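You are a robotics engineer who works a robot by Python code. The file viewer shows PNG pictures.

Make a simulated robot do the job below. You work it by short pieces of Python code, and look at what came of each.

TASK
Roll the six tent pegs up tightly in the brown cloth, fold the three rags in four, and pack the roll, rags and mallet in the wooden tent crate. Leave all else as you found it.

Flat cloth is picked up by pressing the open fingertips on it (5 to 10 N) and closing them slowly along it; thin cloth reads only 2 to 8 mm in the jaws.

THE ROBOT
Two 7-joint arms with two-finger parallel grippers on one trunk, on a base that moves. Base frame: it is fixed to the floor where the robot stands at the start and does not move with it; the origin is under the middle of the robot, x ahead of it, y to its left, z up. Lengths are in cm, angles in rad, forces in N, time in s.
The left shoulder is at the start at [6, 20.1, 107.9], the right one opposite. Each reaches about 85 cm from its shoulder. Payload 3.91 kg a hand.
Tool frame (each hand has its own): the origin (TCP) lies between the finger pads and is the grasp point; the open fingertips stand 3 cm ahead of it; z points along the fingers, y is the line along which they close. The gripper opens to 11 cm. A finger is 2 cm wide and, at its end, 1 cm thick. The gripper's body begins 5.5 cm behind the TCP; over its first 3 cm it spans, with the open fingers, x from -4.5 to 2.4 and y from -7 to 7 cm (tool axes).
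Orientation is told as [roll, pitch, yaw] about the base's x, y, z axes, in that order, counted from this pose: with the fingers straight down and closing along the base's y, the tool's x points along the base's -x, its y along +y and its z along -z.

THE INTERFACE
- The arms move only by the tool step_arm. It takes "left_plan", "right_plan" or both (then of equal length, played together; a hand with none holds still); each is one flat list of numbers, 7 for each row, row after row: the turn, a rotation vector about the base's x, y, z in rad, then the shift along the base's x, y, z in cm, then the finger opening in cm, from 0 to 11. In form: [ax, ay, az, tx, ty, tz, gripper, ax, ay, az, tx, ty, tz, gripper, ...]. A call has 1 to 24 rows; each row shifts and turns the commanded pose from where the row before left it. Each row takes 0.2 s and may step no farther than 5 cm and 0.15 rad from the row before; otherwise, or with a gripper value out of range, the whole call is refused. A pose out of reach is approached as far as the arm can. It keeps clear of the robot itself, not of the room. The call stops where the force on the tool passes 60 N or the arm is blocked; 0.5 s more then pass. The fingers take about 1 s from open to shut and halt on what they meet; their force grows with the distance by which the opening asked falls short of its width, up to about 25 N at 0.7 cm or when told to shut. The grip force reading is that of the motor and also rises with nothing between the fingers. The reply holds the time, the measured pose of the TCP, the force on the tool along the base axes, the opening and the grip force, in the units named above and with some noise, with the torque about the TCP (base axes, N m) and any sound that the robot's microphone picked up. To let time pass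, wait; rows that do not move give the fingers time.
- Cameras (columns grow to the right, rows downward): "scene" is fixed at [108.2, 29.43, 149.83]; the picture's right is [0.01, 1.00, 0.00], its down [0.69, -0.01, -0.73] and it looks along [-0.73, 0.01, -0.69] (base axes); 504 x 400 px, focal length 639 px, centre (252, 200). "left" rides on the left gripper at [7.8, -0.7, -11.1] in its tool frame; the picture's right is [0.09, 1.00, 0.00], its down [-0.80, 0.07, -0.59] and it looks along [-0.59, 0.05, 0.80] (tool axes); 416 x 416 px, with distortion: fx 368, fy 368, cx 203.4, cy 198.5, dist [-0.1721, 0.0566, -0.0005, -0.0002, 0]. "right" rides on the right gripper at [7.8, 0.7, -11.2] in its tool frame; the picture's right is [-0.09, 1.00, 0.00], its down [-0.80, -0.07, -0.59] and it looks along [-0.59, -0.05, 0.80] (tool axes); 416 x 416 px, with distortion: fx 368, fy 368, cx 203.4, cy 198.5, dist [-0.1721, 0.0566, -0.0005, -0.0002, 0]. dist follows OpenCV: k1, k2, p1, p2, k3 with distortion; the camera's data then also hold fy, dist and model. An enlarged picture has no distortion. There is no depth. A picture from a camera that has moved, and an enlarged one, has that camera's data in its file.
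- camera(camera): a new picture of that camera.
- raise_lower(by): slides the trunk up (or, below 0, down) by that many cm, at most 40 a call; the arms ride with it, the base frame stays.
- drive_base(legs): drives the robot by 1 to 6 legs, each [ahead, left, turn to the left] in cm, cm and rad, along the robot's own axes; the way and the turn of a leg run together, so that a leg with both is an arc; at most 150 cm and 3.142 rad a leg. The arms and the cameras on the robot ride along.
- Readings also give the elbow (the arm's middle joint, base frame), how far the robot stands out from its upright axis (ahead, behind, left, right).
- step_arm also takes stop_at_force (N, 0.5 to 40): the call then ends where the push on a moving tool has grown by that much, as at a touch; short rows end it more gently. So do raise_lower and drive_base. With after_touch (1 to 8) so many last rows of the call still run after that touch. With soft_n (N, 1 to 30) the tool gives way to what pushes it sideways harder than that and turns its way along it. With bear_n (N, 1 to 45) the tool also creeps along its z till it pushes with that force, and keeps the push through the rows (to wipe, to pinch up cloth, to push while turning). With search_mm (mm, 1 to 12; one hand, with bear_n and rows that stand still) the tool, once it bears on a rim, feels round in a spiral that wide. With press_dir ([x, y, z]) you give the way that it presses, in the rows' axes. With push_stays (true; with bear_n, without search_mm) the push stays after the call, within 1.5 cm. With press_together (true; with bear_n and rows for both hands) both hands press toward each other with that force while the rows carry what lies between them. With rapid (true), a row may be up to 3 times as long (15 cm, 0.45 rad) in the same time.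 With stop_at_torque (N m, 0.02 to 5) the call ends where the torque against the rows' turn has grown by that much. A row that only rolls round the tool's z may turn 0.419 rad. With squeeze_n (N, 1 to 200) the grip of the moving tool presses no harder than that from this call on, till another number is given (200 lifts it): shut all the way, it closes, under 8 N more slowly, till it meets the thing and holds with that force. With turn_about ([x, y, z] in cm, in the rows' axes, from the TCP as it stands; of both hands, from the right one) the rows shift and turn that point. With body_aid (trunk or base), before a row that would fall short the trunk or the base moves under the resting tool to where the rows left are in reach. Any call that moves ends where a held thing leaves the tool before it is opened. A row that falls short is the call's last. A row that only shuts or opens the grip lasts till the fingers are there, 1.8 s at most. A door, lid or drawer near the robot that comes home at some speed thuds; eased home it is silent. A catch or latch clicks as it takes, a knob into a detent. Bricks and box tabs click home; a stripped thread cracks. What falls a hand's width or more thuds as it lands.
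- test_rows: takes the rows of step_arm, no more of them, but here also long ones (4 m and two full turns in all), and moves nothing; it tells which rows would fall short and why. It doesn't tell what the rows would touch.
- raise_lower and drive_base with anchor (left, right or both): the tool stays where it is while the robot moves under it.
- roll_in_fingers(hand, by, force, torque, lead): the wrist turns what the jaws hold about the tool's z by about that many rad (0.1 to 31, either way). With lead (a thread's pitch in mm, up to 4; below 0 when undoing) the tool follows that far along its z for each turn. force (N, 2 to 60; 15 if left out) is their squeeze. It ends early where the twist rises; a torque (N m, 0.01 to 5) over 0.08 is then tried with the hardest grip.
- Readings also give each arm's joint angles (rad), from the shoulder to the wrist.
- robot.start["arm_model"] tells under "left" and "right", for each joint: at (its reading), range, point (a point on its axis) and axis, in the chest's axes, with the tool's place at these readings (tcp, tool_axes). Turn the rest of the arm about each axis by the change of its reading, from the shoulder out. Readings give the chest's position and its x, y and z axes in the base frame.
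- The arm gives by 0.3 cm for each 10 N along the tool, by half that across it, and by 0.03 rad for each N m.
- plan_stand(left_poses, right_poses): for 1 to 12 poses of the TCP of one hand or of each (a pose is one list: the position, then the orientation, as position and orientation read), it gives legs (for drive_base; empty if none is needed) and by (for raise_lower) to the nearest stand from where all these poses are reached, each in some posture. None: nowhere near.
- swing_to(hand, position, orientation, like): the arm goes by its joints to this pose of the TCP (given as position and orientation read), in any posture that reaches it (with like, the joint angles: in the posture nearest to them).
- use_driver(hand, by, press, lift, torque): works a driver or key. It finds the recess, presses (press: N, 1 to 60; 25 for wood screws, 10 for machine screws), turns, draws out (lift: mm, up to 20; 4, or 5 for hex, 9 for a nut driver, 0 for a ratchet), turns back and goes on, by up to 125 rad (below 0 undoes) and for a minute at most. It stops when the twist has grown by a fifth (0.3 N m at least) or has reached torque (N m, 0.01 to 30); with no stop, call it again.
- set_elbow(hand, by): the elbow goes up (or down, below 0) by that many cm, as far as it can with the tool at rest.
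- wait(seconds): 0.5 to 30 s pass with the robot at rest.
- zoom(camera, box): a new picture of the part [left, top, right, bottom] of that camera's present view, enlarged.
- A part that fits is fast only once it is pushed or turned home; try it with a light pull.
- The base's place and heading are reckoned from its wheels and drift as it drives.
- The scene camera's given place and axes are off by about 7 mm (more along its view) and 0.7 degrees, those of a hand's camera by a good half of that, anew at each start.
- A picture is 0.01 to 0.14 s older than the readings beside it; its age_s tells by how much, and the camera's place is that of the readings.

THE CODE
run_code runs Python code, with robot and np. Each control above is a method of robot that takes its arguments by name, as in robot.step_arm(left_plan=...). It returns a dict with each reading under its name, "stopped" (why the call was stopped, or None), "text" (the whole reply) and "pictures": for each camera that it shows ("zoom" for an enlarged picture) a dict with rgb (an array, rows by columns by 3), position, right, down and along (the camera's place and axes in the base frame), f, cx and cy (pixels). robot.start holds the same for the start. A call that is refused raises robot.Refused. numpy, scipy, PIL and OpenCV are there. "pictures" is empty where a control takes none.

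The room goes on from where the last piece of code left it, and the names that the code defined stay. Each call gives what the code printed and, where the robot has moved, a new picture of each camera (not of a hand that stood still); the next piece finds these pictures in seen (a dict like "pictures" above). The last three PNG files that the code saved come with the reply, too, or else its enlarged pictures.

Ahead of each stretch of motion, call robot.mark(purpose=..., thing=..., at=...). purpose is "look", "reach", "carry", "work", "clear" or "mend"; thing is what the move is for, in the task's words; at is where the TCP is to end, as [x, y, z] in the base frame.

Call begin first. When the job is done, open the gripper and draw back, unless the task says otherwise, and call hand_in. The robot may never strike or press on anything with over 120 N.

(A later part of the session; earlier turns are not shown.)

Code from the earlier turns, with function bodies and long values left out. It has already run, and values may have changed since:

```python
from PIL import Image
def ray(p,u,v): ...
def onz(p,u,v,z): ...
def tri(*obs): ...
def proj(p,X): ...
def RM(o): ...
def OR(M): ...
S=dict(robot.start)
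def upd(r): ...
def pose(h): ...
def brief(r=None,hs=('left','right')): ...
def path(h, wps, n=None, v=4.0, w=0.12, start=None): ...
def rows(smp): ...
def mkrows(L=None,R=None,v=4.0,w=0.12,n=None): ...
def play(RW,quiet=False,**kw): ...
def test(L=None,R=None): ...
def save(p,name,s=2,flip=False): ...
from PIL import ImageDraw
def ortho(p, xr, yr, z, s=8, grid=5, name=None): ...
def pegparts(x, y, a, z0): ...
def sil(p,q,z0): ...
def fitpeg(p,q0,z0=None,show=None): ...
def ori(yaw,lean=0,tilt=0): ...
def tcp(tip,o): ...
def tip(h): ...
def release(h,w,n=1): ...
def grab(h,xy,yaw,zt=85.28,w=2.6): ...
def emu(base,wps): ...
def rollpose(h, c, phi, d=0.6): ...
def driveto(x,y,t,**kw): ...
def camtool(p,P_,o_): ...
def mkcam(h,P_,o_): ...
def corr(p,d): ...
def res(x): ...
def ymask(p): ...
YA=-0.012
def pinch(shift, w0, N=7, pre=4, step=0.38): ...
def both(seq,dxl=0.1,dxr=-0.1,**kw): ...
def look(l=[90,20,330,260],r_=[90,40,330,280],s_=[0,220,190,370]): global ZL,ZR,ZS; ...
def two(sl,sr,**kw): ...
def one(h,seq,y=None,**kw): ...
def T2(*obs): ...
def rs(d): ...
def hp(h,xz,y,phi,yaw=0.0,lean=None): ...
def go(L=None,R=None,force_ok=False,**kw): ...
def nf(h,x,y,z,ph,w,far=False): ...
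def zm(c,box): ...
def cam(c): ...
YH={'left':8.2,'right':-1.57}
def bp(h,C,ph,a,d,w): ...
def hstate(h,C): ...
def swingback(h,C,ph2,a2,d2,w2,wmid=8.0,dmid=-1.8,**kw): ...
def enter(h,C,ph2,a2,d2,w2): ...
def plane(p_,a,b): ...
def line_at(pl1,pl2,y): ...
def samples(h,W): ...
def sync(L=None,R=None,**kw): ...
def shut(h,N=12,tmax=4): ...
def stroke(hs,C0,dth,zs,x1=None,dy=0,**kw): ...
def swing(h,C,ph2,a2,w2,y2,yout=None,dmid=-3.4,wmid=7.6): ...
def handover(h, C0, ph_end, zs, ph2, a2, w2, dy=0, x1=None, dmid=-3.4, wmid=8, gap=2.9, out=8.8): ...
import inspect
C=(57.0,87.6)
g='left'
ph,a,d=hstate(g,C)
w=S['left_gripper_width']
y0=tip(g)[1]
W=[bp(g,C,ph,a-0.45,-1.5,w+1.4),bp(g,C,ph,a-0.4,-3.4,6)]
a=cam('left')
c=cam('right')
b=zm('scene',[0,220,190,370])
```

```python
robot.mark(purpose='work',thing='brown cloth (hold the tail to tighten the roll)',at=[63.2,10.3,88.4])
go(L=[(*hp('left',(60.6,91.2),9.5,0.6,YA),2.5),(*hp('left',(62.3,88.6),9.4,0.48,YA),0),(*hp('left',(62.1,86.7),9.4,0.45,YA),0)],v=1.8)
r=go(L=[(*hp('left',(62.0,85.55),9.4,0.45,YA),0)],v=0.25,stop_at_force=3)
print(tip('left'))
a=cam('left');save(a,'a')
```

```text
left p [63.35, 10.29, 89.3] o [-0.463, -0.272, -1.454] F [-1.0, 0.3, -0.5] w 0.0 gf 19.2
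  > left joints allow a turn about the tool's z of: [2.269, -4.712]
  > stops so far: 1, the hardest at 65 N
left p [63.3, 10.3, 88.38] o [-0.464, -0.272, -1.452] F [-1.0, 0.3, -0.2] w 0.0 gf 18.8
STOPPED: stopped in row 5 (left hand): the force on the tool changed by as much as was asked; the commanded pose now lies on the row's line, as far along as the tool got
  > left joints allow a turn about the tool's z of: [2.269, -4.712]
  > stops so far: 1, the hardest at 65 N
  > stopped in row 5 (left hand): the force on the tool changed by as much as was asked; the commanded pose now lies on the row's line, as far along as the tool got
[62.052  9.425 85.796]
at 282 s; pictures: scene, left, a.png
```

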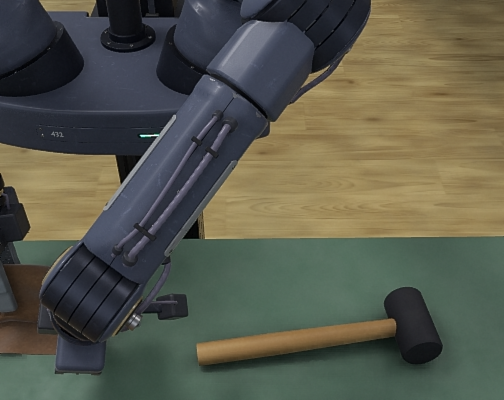

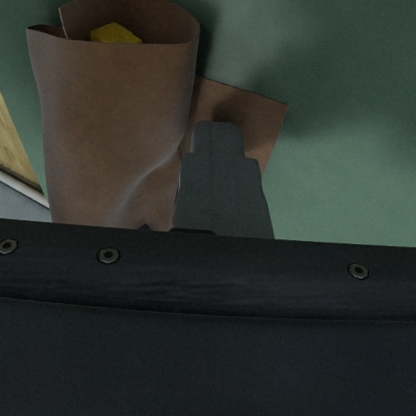

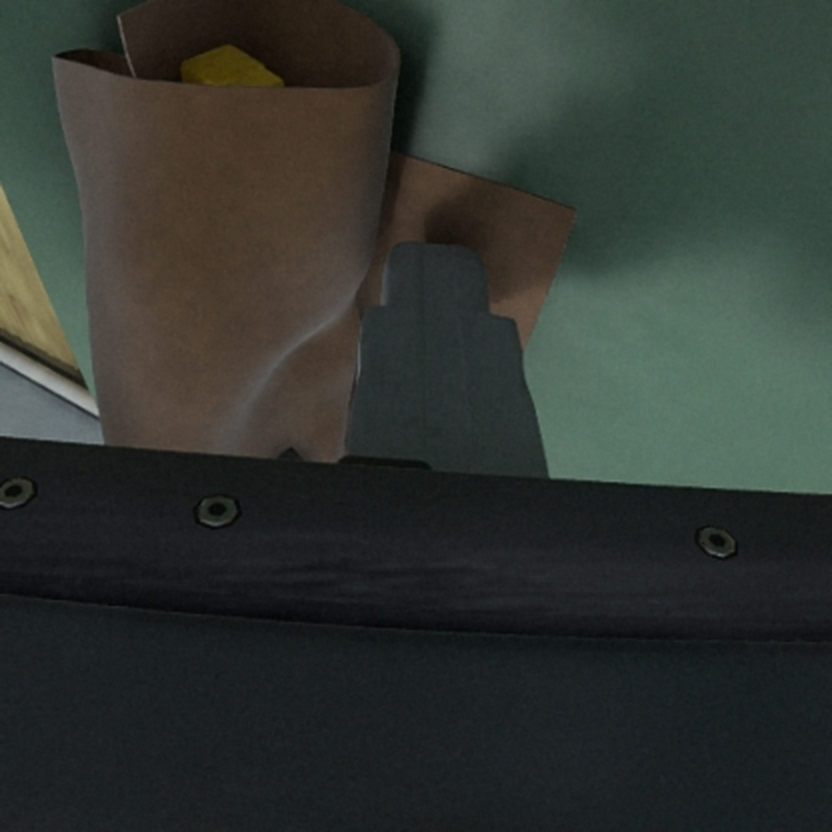

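```python
r=play({'left':[[0,0,0,0,0,0,0]]*3},bear_n=4,push_stays=True,press_dir=[0,0,-1])
robot.mark(purpose='work',thing='brown cloth roll',at=[57.6,0.4,90.0])
C=(57.0,87.6)
r=stroke(['right'],C,0.6,[87.75,87.9,88.05,88.2,88.3])
C=(57.0,88.3)
brief()
a=cam('left');save(a,'a');c=cam('right');save(c,'c')
```

```text
left p [63.31, 10.26, 88.35] o [-0.464, -0.274, -1.452] F [-1.1, 0.4, 3.6] w 0.0 gf 19.1
  > left joints allow a turn about the tool's z of: [2.269, -4.712]
  > stops so far: 1, the hardest at 65 N
right p [57.36, 0.4, 89.98] o [0.302, -0.141, 1.511] F [0.4, 0.6, -0.8] w 2.67 gf 9.9
  > right joints allow a turn about the tool's z of: [5.236, -2.443]
  > stops so far: 1, the hardest at 65 N
left p [63.32, 10.21, 88.35] o [-0.464, -0.274, -1.452] F [-1.4, 0.1, 3.5] w 0.0 gf 19.1
right p [57.36, 0.4, 89.98] o [0.302, -0.141, 1.511] F [0.4, 0.6, -0.8] w 2.67 gf 9.9
at 284 s; pictures: scene, right, a.png, c.png
```

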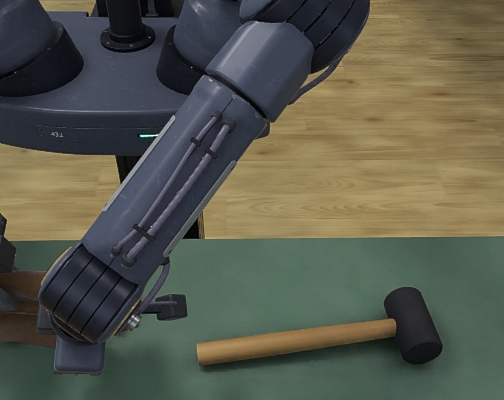

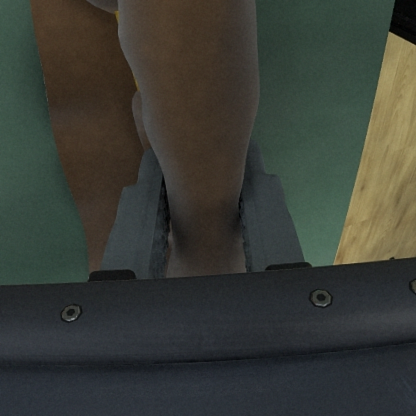

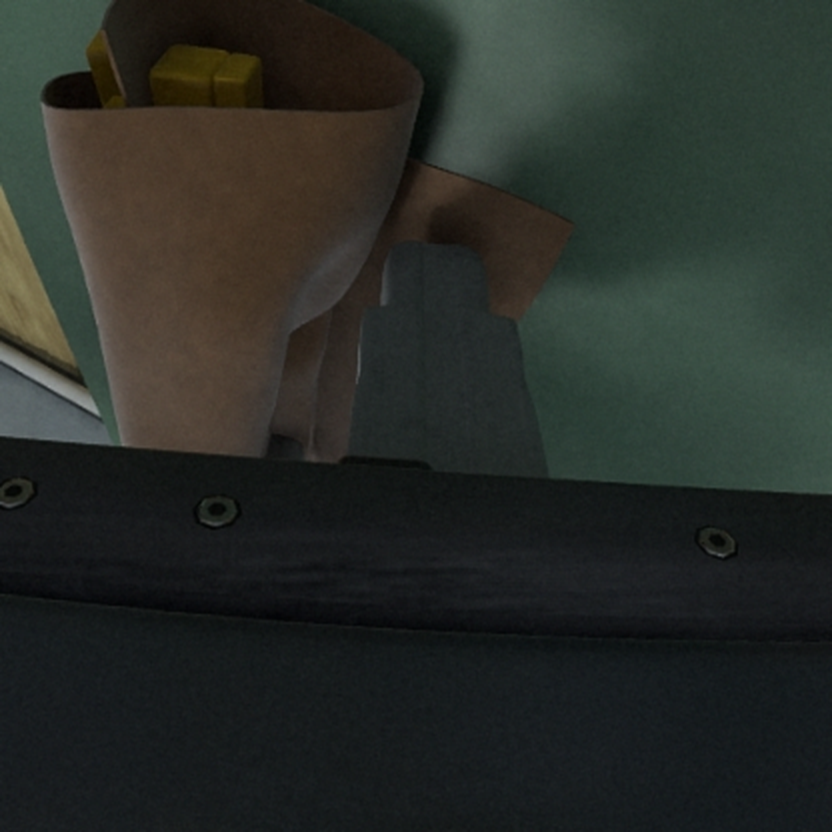

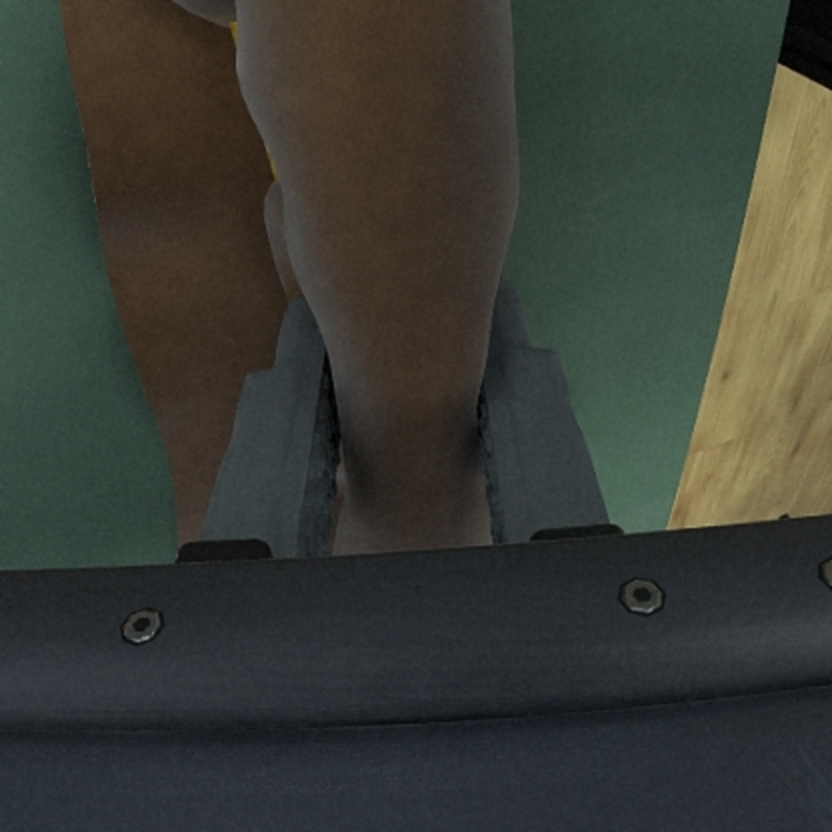

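```python
robot.mark(purpose='work',thing='brown cloth roll',at=[58.8,0.4,89.3])
r=stroke(['right'],C,0.75,[88.3,88.3,88.3,88.3,88.3,88.3,88.3],x1=57.2,stop_at_force=4)
C=(57.2,88.3)
brief();print(hstate('right',C))
a=cam('left');save(a,'a');c=cam('right');save(c,'c')
```

```text
right p [58.78, 0.48, 89.36] o [1.054, -0.079, 1.422] F [2.3, 0.5, -0.2] w 2.67 gf 9.8
  > right joints allow a turn about the tool's z of: [4.712, -2.094]
  > stops so far: 1, the hardest at 65 N
left p [63.24, 10.16, 88.35] o [-0.468, -0.276, -1.452] F [-3.0, -0.9, 4.3] w 0.0 gf 19.0
right p [58.78, 0.48, 89.36] o [1.054, -0.079, 1.422] F [2.3, 0.5, -0.2] w 2.67 gf 9.8
(np.float64(1.0476471755552612), np.float64(-0.12884044602027592), np.float64(1.0593793551433253))
at 287 s; pictures: scene, right, a.png, c.png
```

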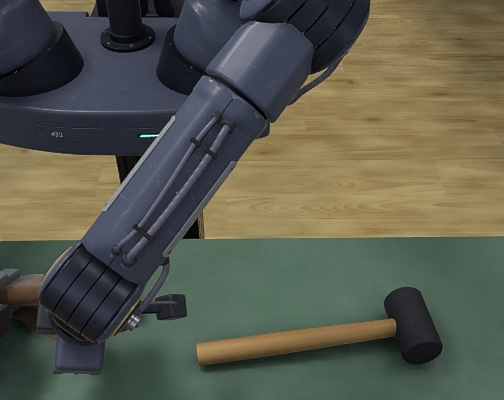

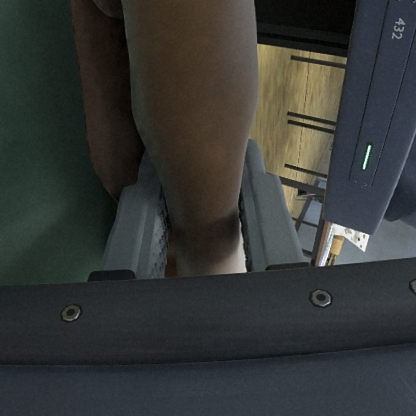

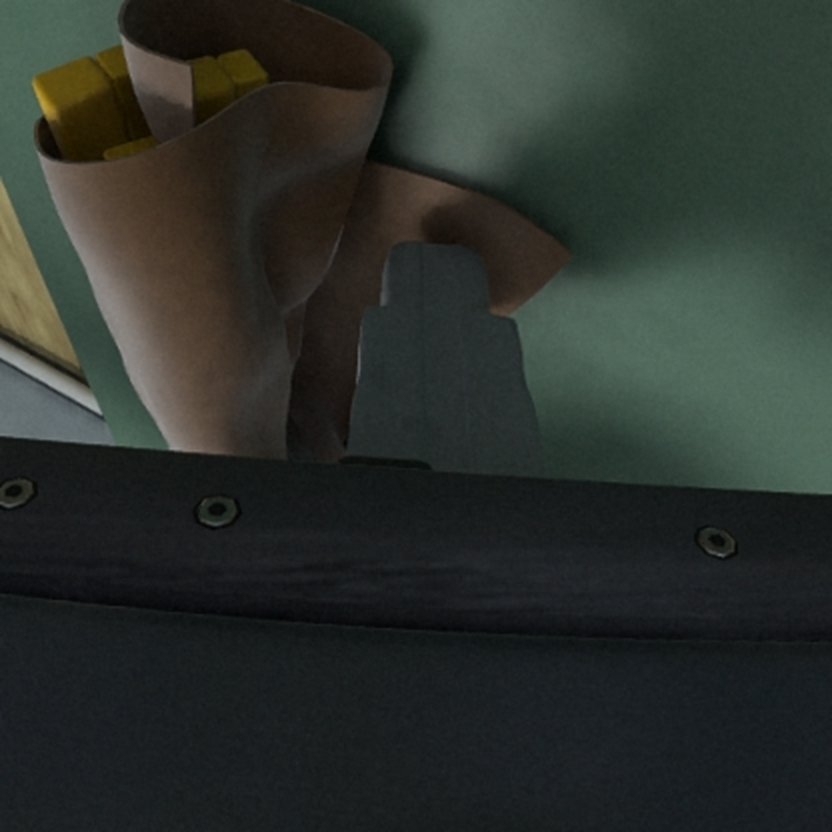

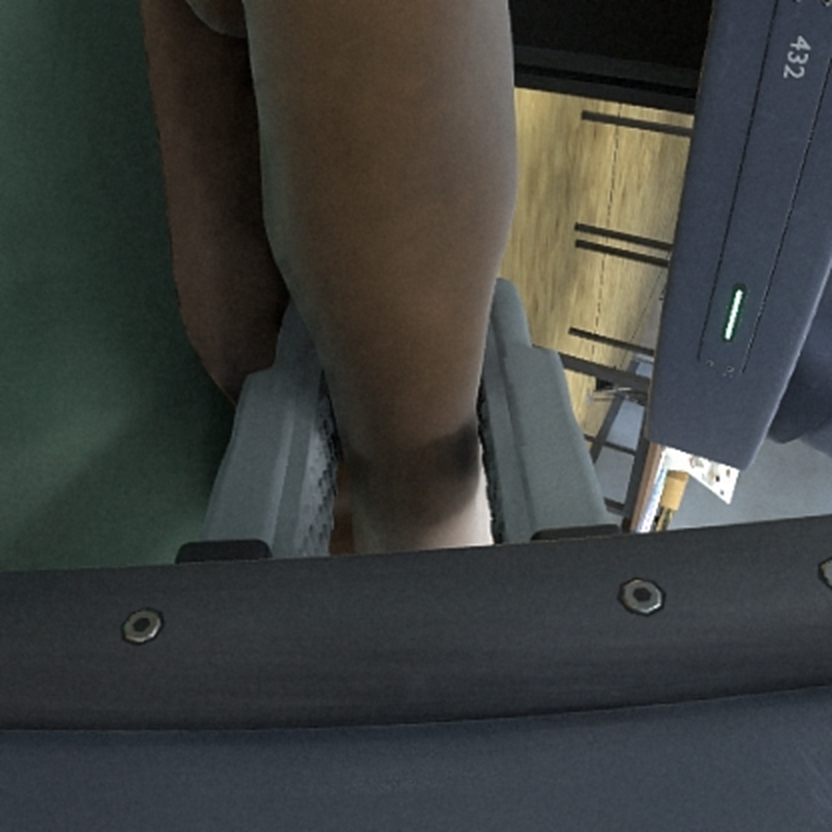

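```python
robot.mark(purpose='work',thing='brown cloth roll',at=[59.2,-1.8,89.3])
r=stroke(['right'],C,0.0,[88.3,88.3,88.25],x1=57.6,dy=-2.3,stop_at_force=4)
C=(57.6,88.25)
brief();print(hstate('right',C))
a=cam('left');save(a,'a');c=cam('right');save(c,'c');b=zm('scene',[0,220,190,370]);save(b,'b')
```

```text
right p [59.18, -1.82, 89.25] o [1.058, -0.08, 1.424] F [2.0, 2.9, 0.2] w 2.67 gf 9.8
  > right joints allow a turn about the tool's z of: [4.712, -2.094]
  > stops so far: 1, the hardest at 65 N
left p [63.24, 10.11, 88.35] o [-0.468, -0.277, -1.452] F [-3.1, -2.0, 4.1] w 0.0 gf 18.7
right p [59.18, -1.82, 89.25] o [1.058, -0.08, 1.424] F [2.0, 2.9, 0.2] w 2.67 gf 9.8
(np.float64(1.05187037897358), np.float64(-0.08475488023191965), np.float64(1.090310665059836))
at 288 s; pictures: scene, right, a.png, c.png, b.png
```

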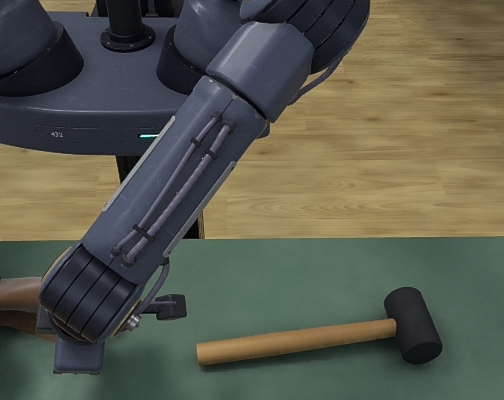

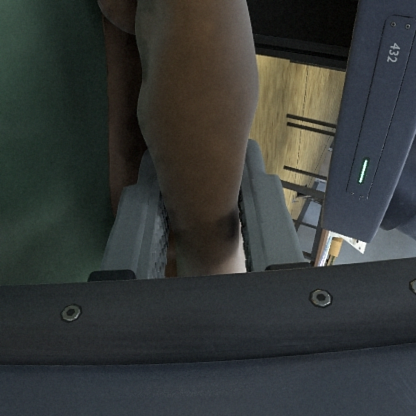

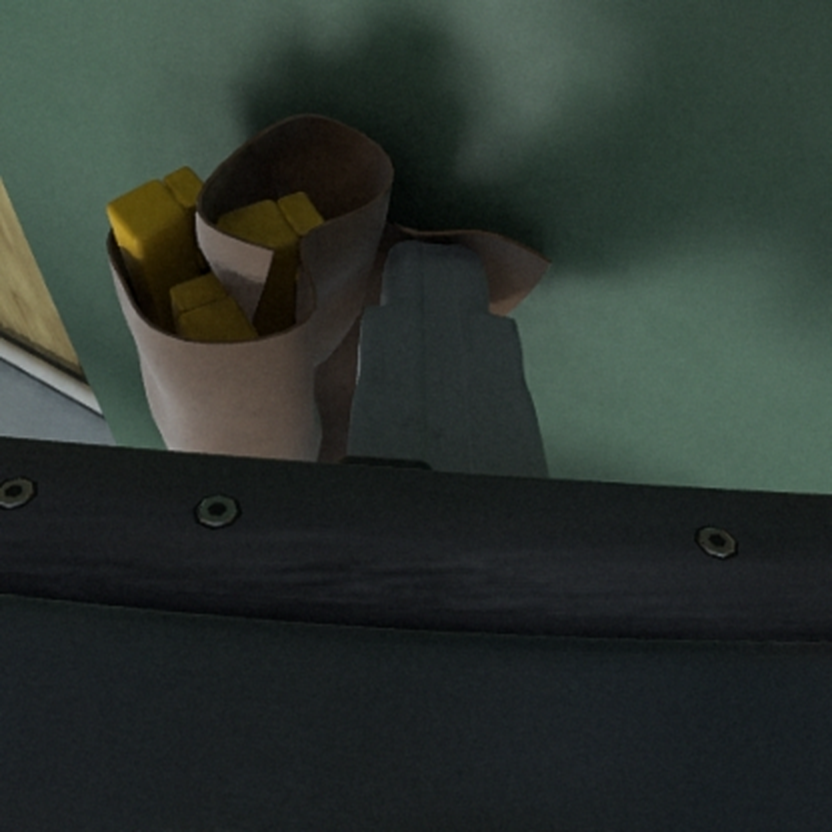

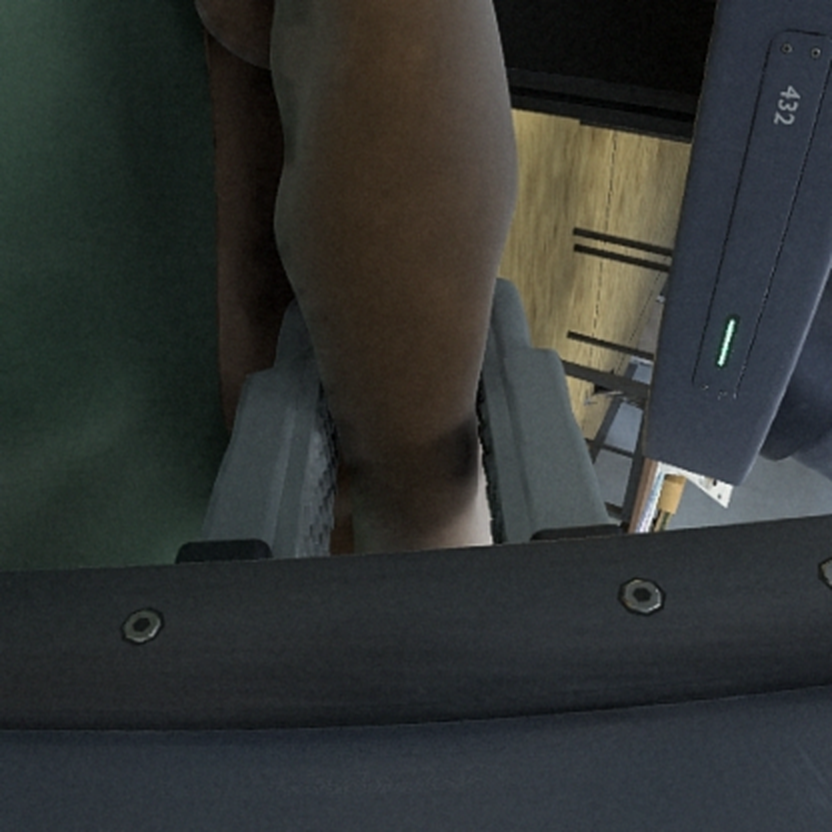

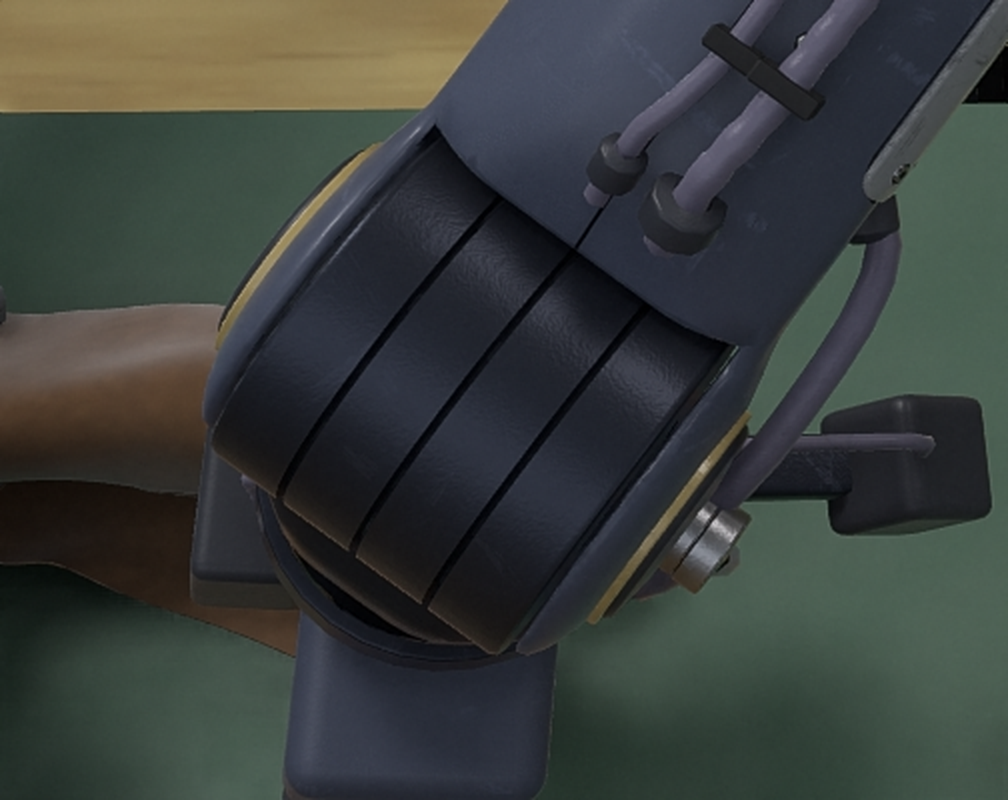

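```python
robot.mark(purpose='reach',thing='brown cloth roll',at=[56.8,2.3,90.3])
C0=C;C=(57.4,88.85)
pr,ar,dr=hstate('right',C0);YH['right']=tip('right')[1];print(YH)
t0=tip('left')
WL=[(*hp('left',(t0[0]+0.5,t0[2]+1.4),9.3,0.45,YA),0),(*hp('left',(t0[0]+1.0,t0[2]+3.6),9.0,0.42,YA),0),(*hp('left',(61.8,91.9),8.5,0.33,YA),1.5)]
for ph_,y_,w_,d_ in [(0.2,8.0,3.5,-4.2),(0.07,7.5,5,-4.0),(-0.06,7.3,6.4,-3.8),(-0.19,6.3,6.8,-3.6),(-0.32,4.4,6.8,-3.5),(-0.42,2.6,6.8,-3.4),(-0.45,1.45,6.8,-3.3)]:
    YH['left']=y_;WL.append(bp('left',C,ph_,max(0,(ph_+0.2))*4,d_,w_))
WR=[bp('right',(C0[0]+(C[0]-C0[0])*f,C0[1]+(C[1]-C0[1])*f),pr,ar,dr,0) for f in [0,0,0.1,0.25,0.4,0.55,0.7,0.85,1,1]]
RW={'left':rows(samples('left',WL)),'right':rows(samples('right',WR))}
print(np.round(RW['left'],2))
t=robot.test_rows(**{x+'_plan':[float(v) for row in rw for v in row] for x,rw in RW.items()})['text'];print(t)
if 'every row is in reach' in t:
    play(RW)
    a=cam('left');save(a,'a');c=cam('right');save(c,'c');b=zm('scene',[0,220,190,370]);save(b,'b')
```

```text
{'left': 9.6, 'right': np.float64(-1.3212751767239603)}
[[ 0.01  0.    0.    0.5   0.06  1.41  0.  ]
 [-0.   -0.03  0.    0.42 -0.3   2.24  0.  ]
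 [-0.   -0.09 -0.   -1.42 -0.5   2.62  1.5 ]
 [-0.   -0.13  0.   -2.36 -0.5   0.85  3.5 ]
 [-0.   -0.13  0.   -1.41 -0.5   0.17  5.  ]
 [-0.   -0.13  0.   -1.4  -0.2  -0.09  6.4 ]
 [-0.   -0.13 -0.   -1.34 -1.   -0.33  6.8 ]
 [-0.   -0.13 -0.   -0.82 -1.9  -0.31  6.8 ]
 [-0.   -0.1  -0.   -0.55 -1.8  -0.32  6.8 ]
 [-0.   -0.03  0.   -0.13 -1.15 -0.17  6.8 ]]
every row is in reach
left p [54.84, 2.5, 94.34] o [0.464, -0.27, -1.709] F [1.2, -0.3, -1.0] w 6.84 gf 0.1
right p [58.86, -1.95, 89.75] o [1.049, -0.072, 1.442] F [-0.2, -0.5, -1.2] w 2.64 gf 9.9
  > left joints allow a turn about the tool's z of: [3.142, -6.283]
  > right joints allow a turn about the tool's z of: [4.712, -2.094]
  > stops so far: 1, the hardest at 65 N
at 291 s; pictures: scene, right, left, a.png, c.png, b.png
```

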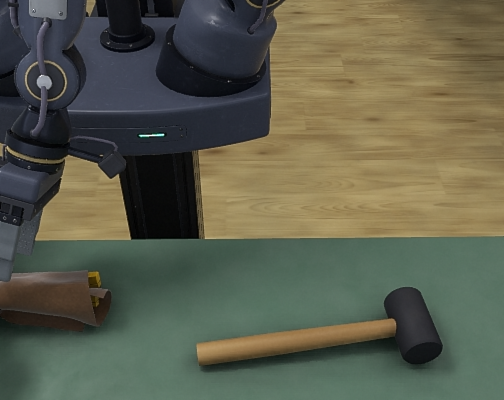

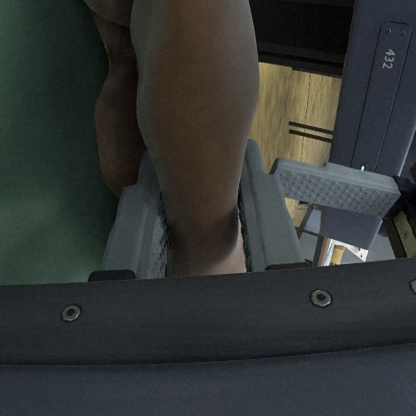

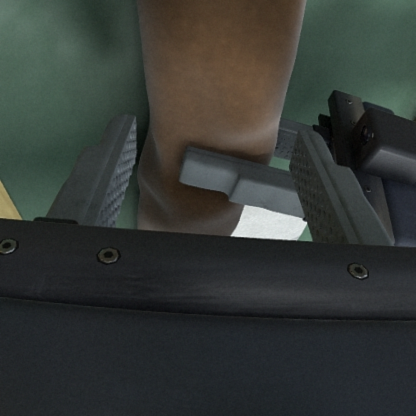

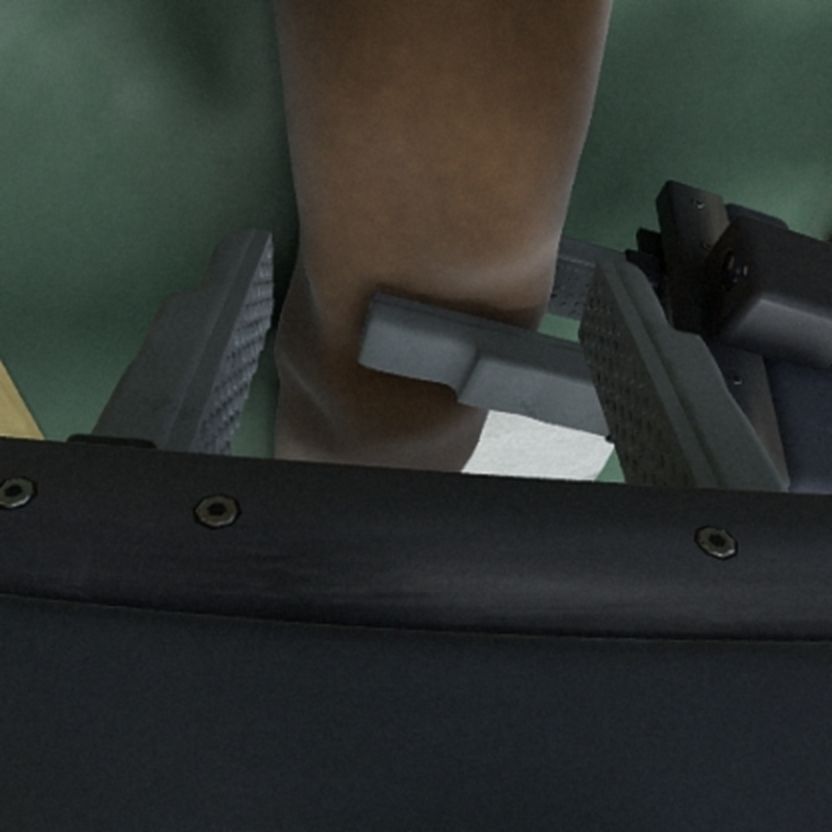

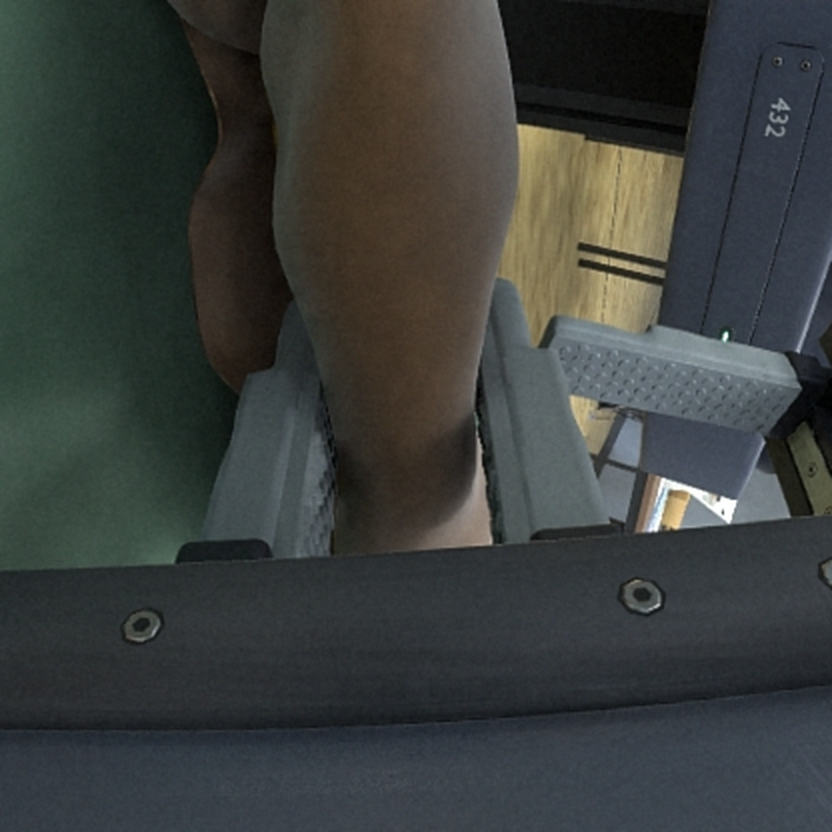

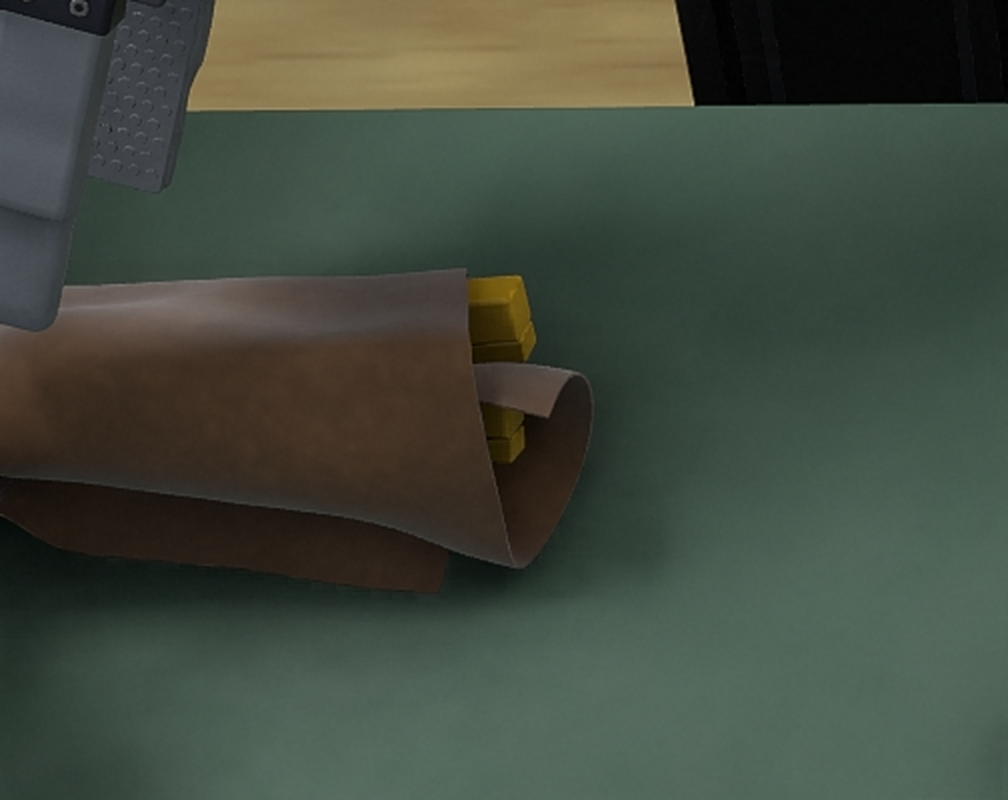

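```python
print('tail corner',onz(b,220,296,85.2),'tail',onz(b,30,274,85.2))
im=Image.open('a.png').convert('RGB');dr_=ImageDraw.Draw(im)
YH['left']=1.45
for d_ in (-1.5,0,1.3):
    P_,o_,_=bp('left',C,-0.45,0,d_,6.8);M=RM(o_);t_=P_+3*M[:,2]
    for s_ in(-1,1):
        uv,_=proj(a,[t_+s_*3.4*M[:,1]+M[:,0],t_+s_*3.4*M[:,1]-M[:,0]]);uv*=2
        dr_.line([tuple(uv[0]),tuple(uv[1])],fill=(255,0,0) if d_==0 else (0,255,255),width=2)
im.save('a.png')
```

```text
tail corner [61.177  9.773 85.2  ] tail [59.758  0.629 85.2  ]
at 291 s; pictures: a.png
```

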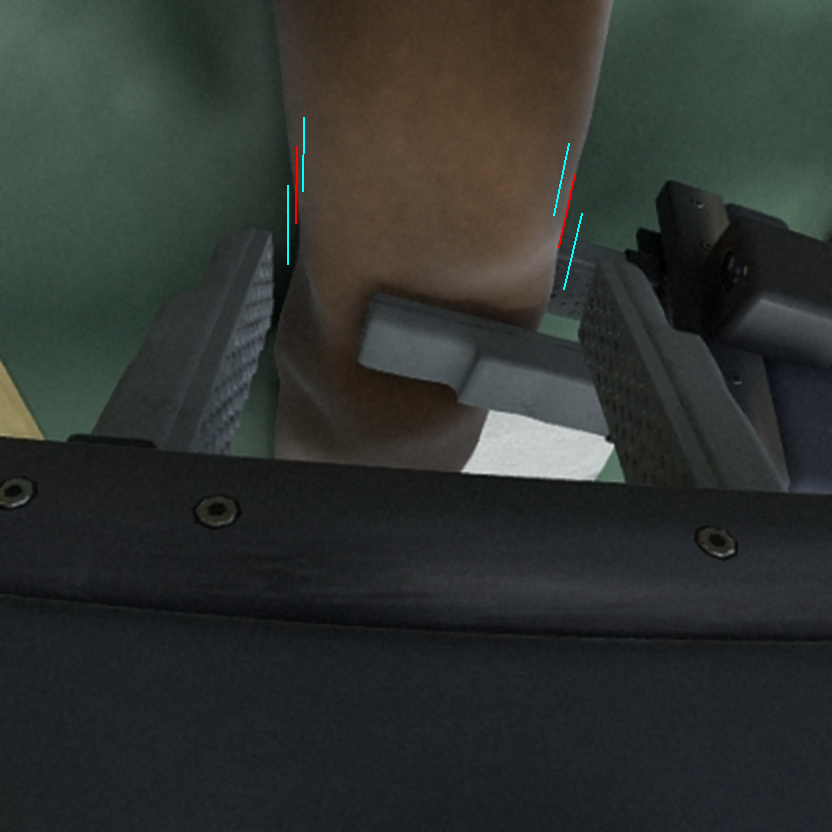

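```python
YH['left']=1.45
go(L=[bp('left',C,-0.45,0,-2.6,7.9)],n=2,quiet=True)
r=go(L=[bp('left',C,-0.45,0,1.15,7.9)],v=0.8,stop_at_force=4)
print(hstate('left',C))
if not r['stopped']:
    shut('left',10)
    brief()
a=cam('left');save(a,'a');c=cam('right');save(c,'c');b=zm('scene',[0,220,190,370]);save(b,'b')
```

```text
left p [56.7, 2.34, 90.4] o [0.469, -0.267, -1.719] F [1.6, -0.4, -1.0] w 7.95 gf 0.1
  > left joints allow a turn about the tool's z of: [2.094, -6.283]
  > stops so far: 1, the hardest at 65 N
(np.float64(-0.4468481835175562), np.float64(0.0385247768221638), np.float64(1.1619786968037045))
left p [56.67, 2.36, 90.41] o [0.464, -0.265, -1.717] F [-0.3, -0.9, -1.0] w 4.47 gf 8.9
  > left joints allow a turn about the tool's z of: [2.094, -6.283]
  > stops so far: 1, the hardest at 65 N
left p [56.67, 2.36, 90.41] o [0.464, -0.265, -1.717] F [-0.3, -0.9, -1.0] w 4.47 gf 8.9
right p [58.92, -1.96, 89.78] o [1.047, -0.072, 1.442] F [1.5, 0.0, 0.1] w 2.67 gf 9.8
at 297 s; pictures: scene, left, a.png, c.png, b.png
```

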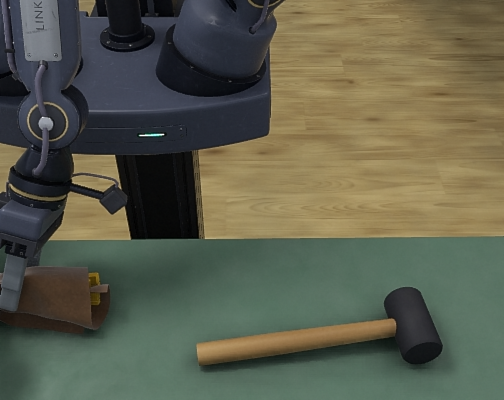

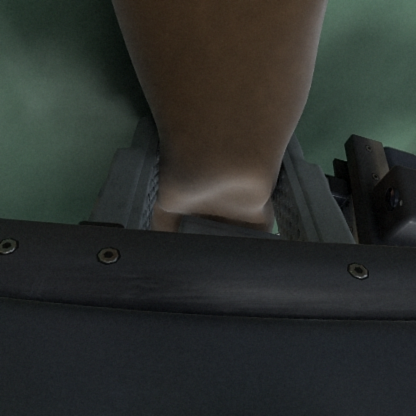

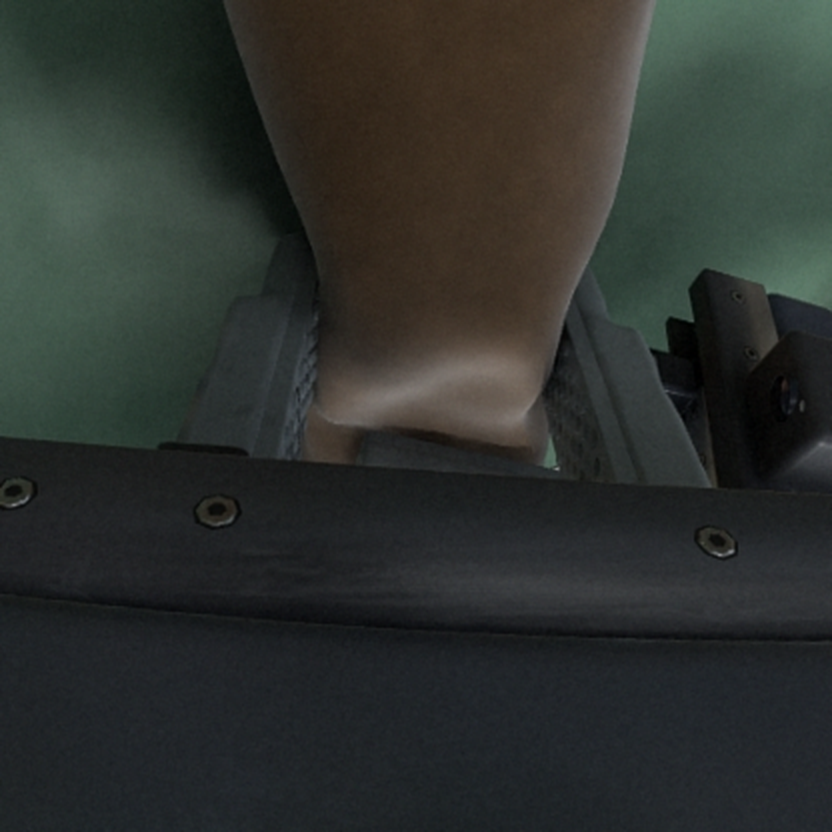

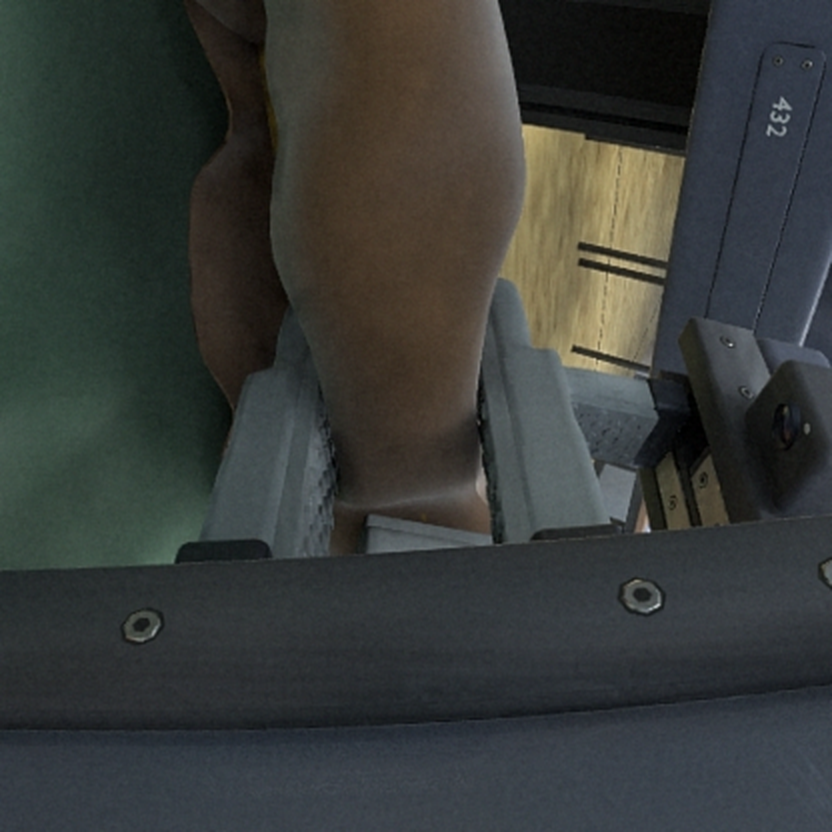

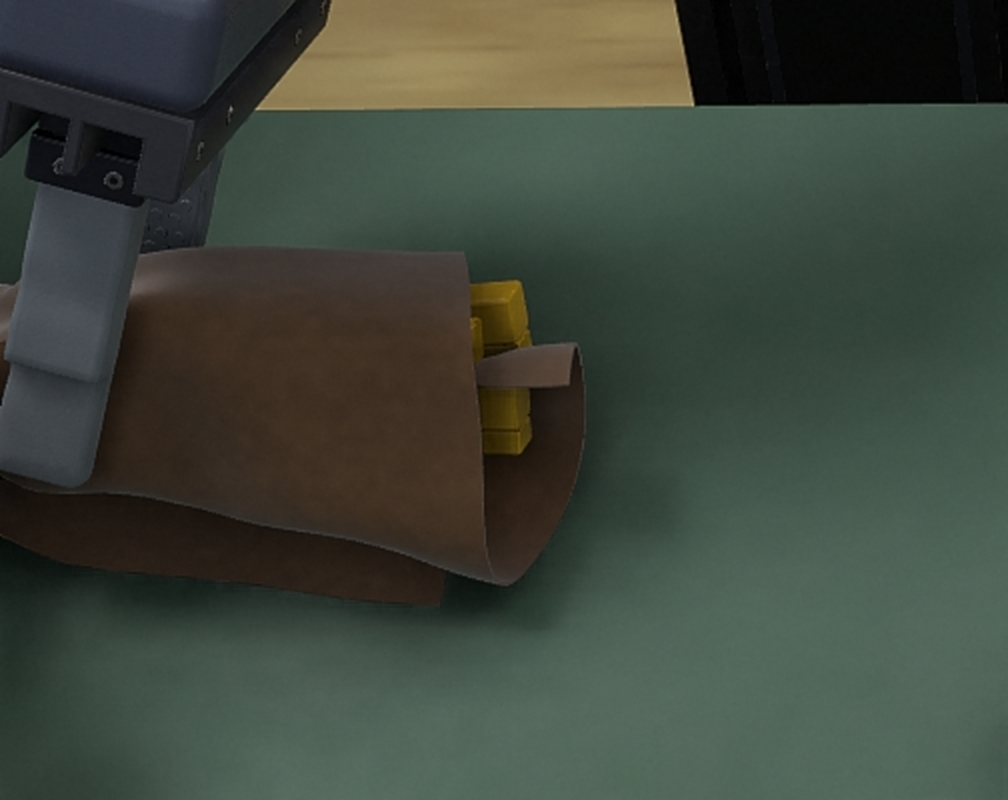

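```python
robot.mark(purpose='clear',thing='brown cloth roll',at=[62.5,-9.0,94])
g='right'
ph,a_,d=hstate(g,C);w=S['right_gripper_width'];y0=tip(g)[1];YH[g]=y0
go(R=[bp(g,C,ph,a_-0.4,d,w+1.3)],n=2,quiet=True,squeeze_n=200)
W=[bp(g,C,ph,a_-0.45,-1.5,w+1.4),bp(g,C,ph,a_-0.4,-3.8,5)]
YH[g]=-5.5;W.append(bp(g,C,ph-0.12,0,-4.4,4))
YH[g]=-8.5;W.append(bp(g,C,ph-0.4,0.5,-4.8,3))
go(R=W,v=1.7)
brief()
a=cam('left');save(a,'a');c=cam('right');save(c,'c');b=zm('scene',[0,220,190,370]);save(b,'b')
```

```text
right p [62.44, -8.99, 94.75] o [0.651, -0.119, 1.459] F [-0.4, 0.1, 0.5] w 3.02 gf 0.0
  > right joints allow a turn about the tool's z of: [5.061, -1.92]
  > stops so far: 1, the hardest at 65 N
left p [56.73, 2.33, 90.36] o [0.464, -0.267, -1.714] F [1.4, -0.2, -1.0] w 4.35 gf 8.7
right p [62.44, -8.99, 94.75] o [0.651, -0.119, 1.459] F [-0.4, 0.1, 0.5] w 3.02 gf 0.0
at 300 s; pictures: scene, right, a.png, c.png, b.png
```

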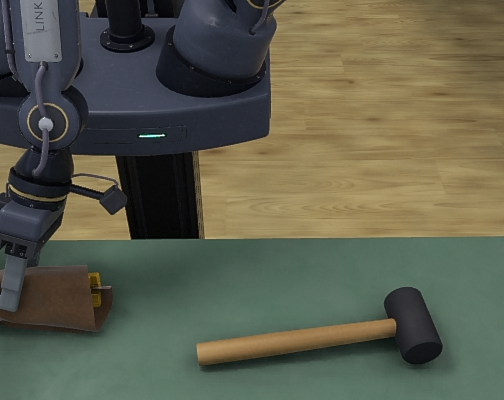

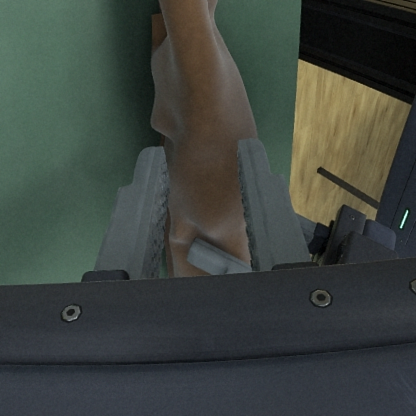

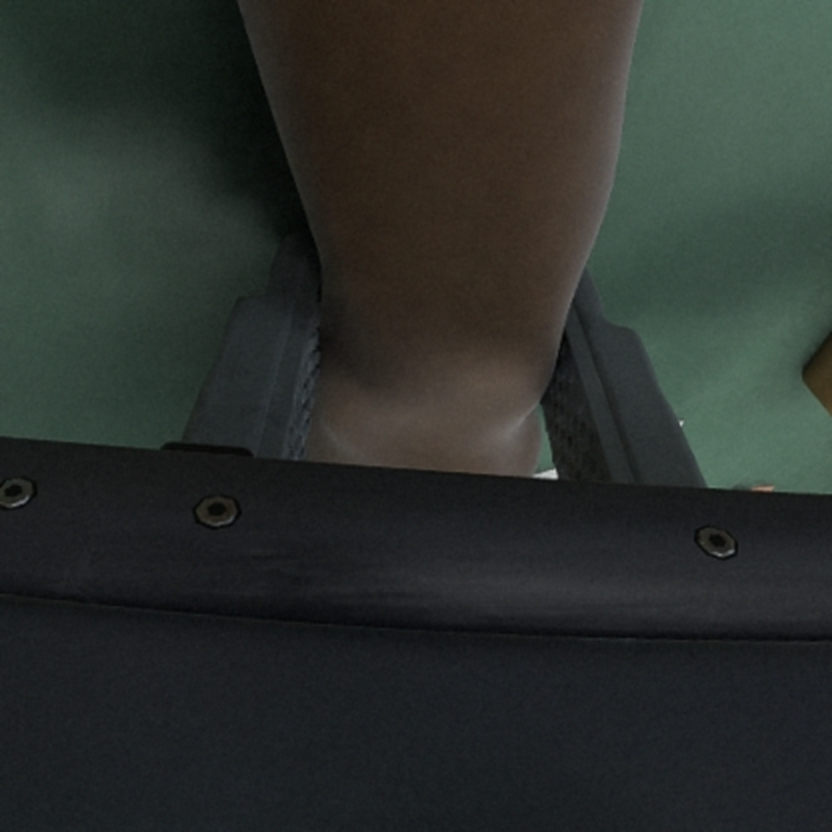

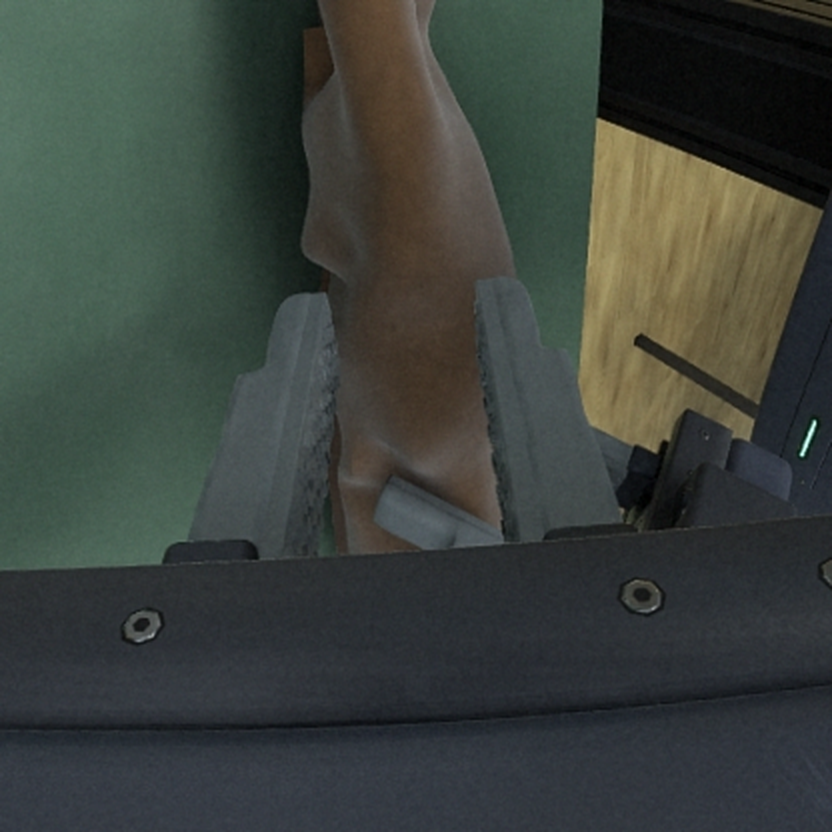

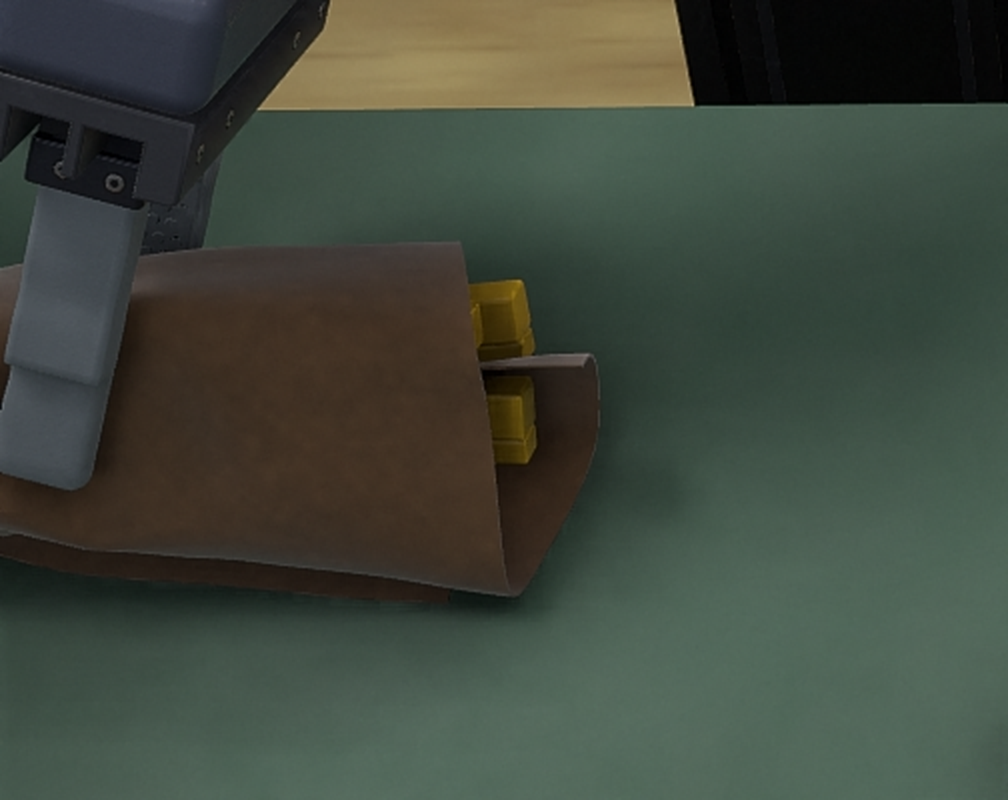

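```python
print('right tail corner',onz(c,152,14,85.2))
robot.mark(purpose='work',thing='brown cloth roll',at=[57.9,2.3,89.7])
r=stroke(['left'],C,1.0,[88.7,88.5,88.3,88.2,88.15,88.15,88.15,88.2,88.22],x1=56.8,stop_at_force=5)
C=(56.8,88.22)
brief();print(hstate('left',C))
a=cam('left');save(a,'a');c=cam('right');save(c,'c');b=zm('scene',[0,220,190,370]);save(b,'b')
```

```text
right tail corner [ 57.828 -12.634  85.2  ]
left p [57.66, 2.35, 89.64] o [-0.574, -0.256, -1.417] F [-1.3, 0.4, -0.6] w 4.15 gf 10.0
  > left joints allow a turn about the tool's z of: [2.618, -4.538]
  > stops so far: 1, the hardest at 65 N
left p [57.66, 2.35, 89.64] o [-0.574, -0.256, -1.417] F [-1.3, 0.4, -0.6] w 4.15 gf 10.0
right p [62.42, -8.92, 94.76] o [0.653, -0.117, 1.459] F [-0.2, -0.3, 0.3] w 3.02 gf 0.1
(np.float64(0.5553015447959369), np.float64(-0.017845680226858056), np.float64(1.2080330874101288))
at 303 s; pictures: scene, left, a.png, c.png, b.png
```

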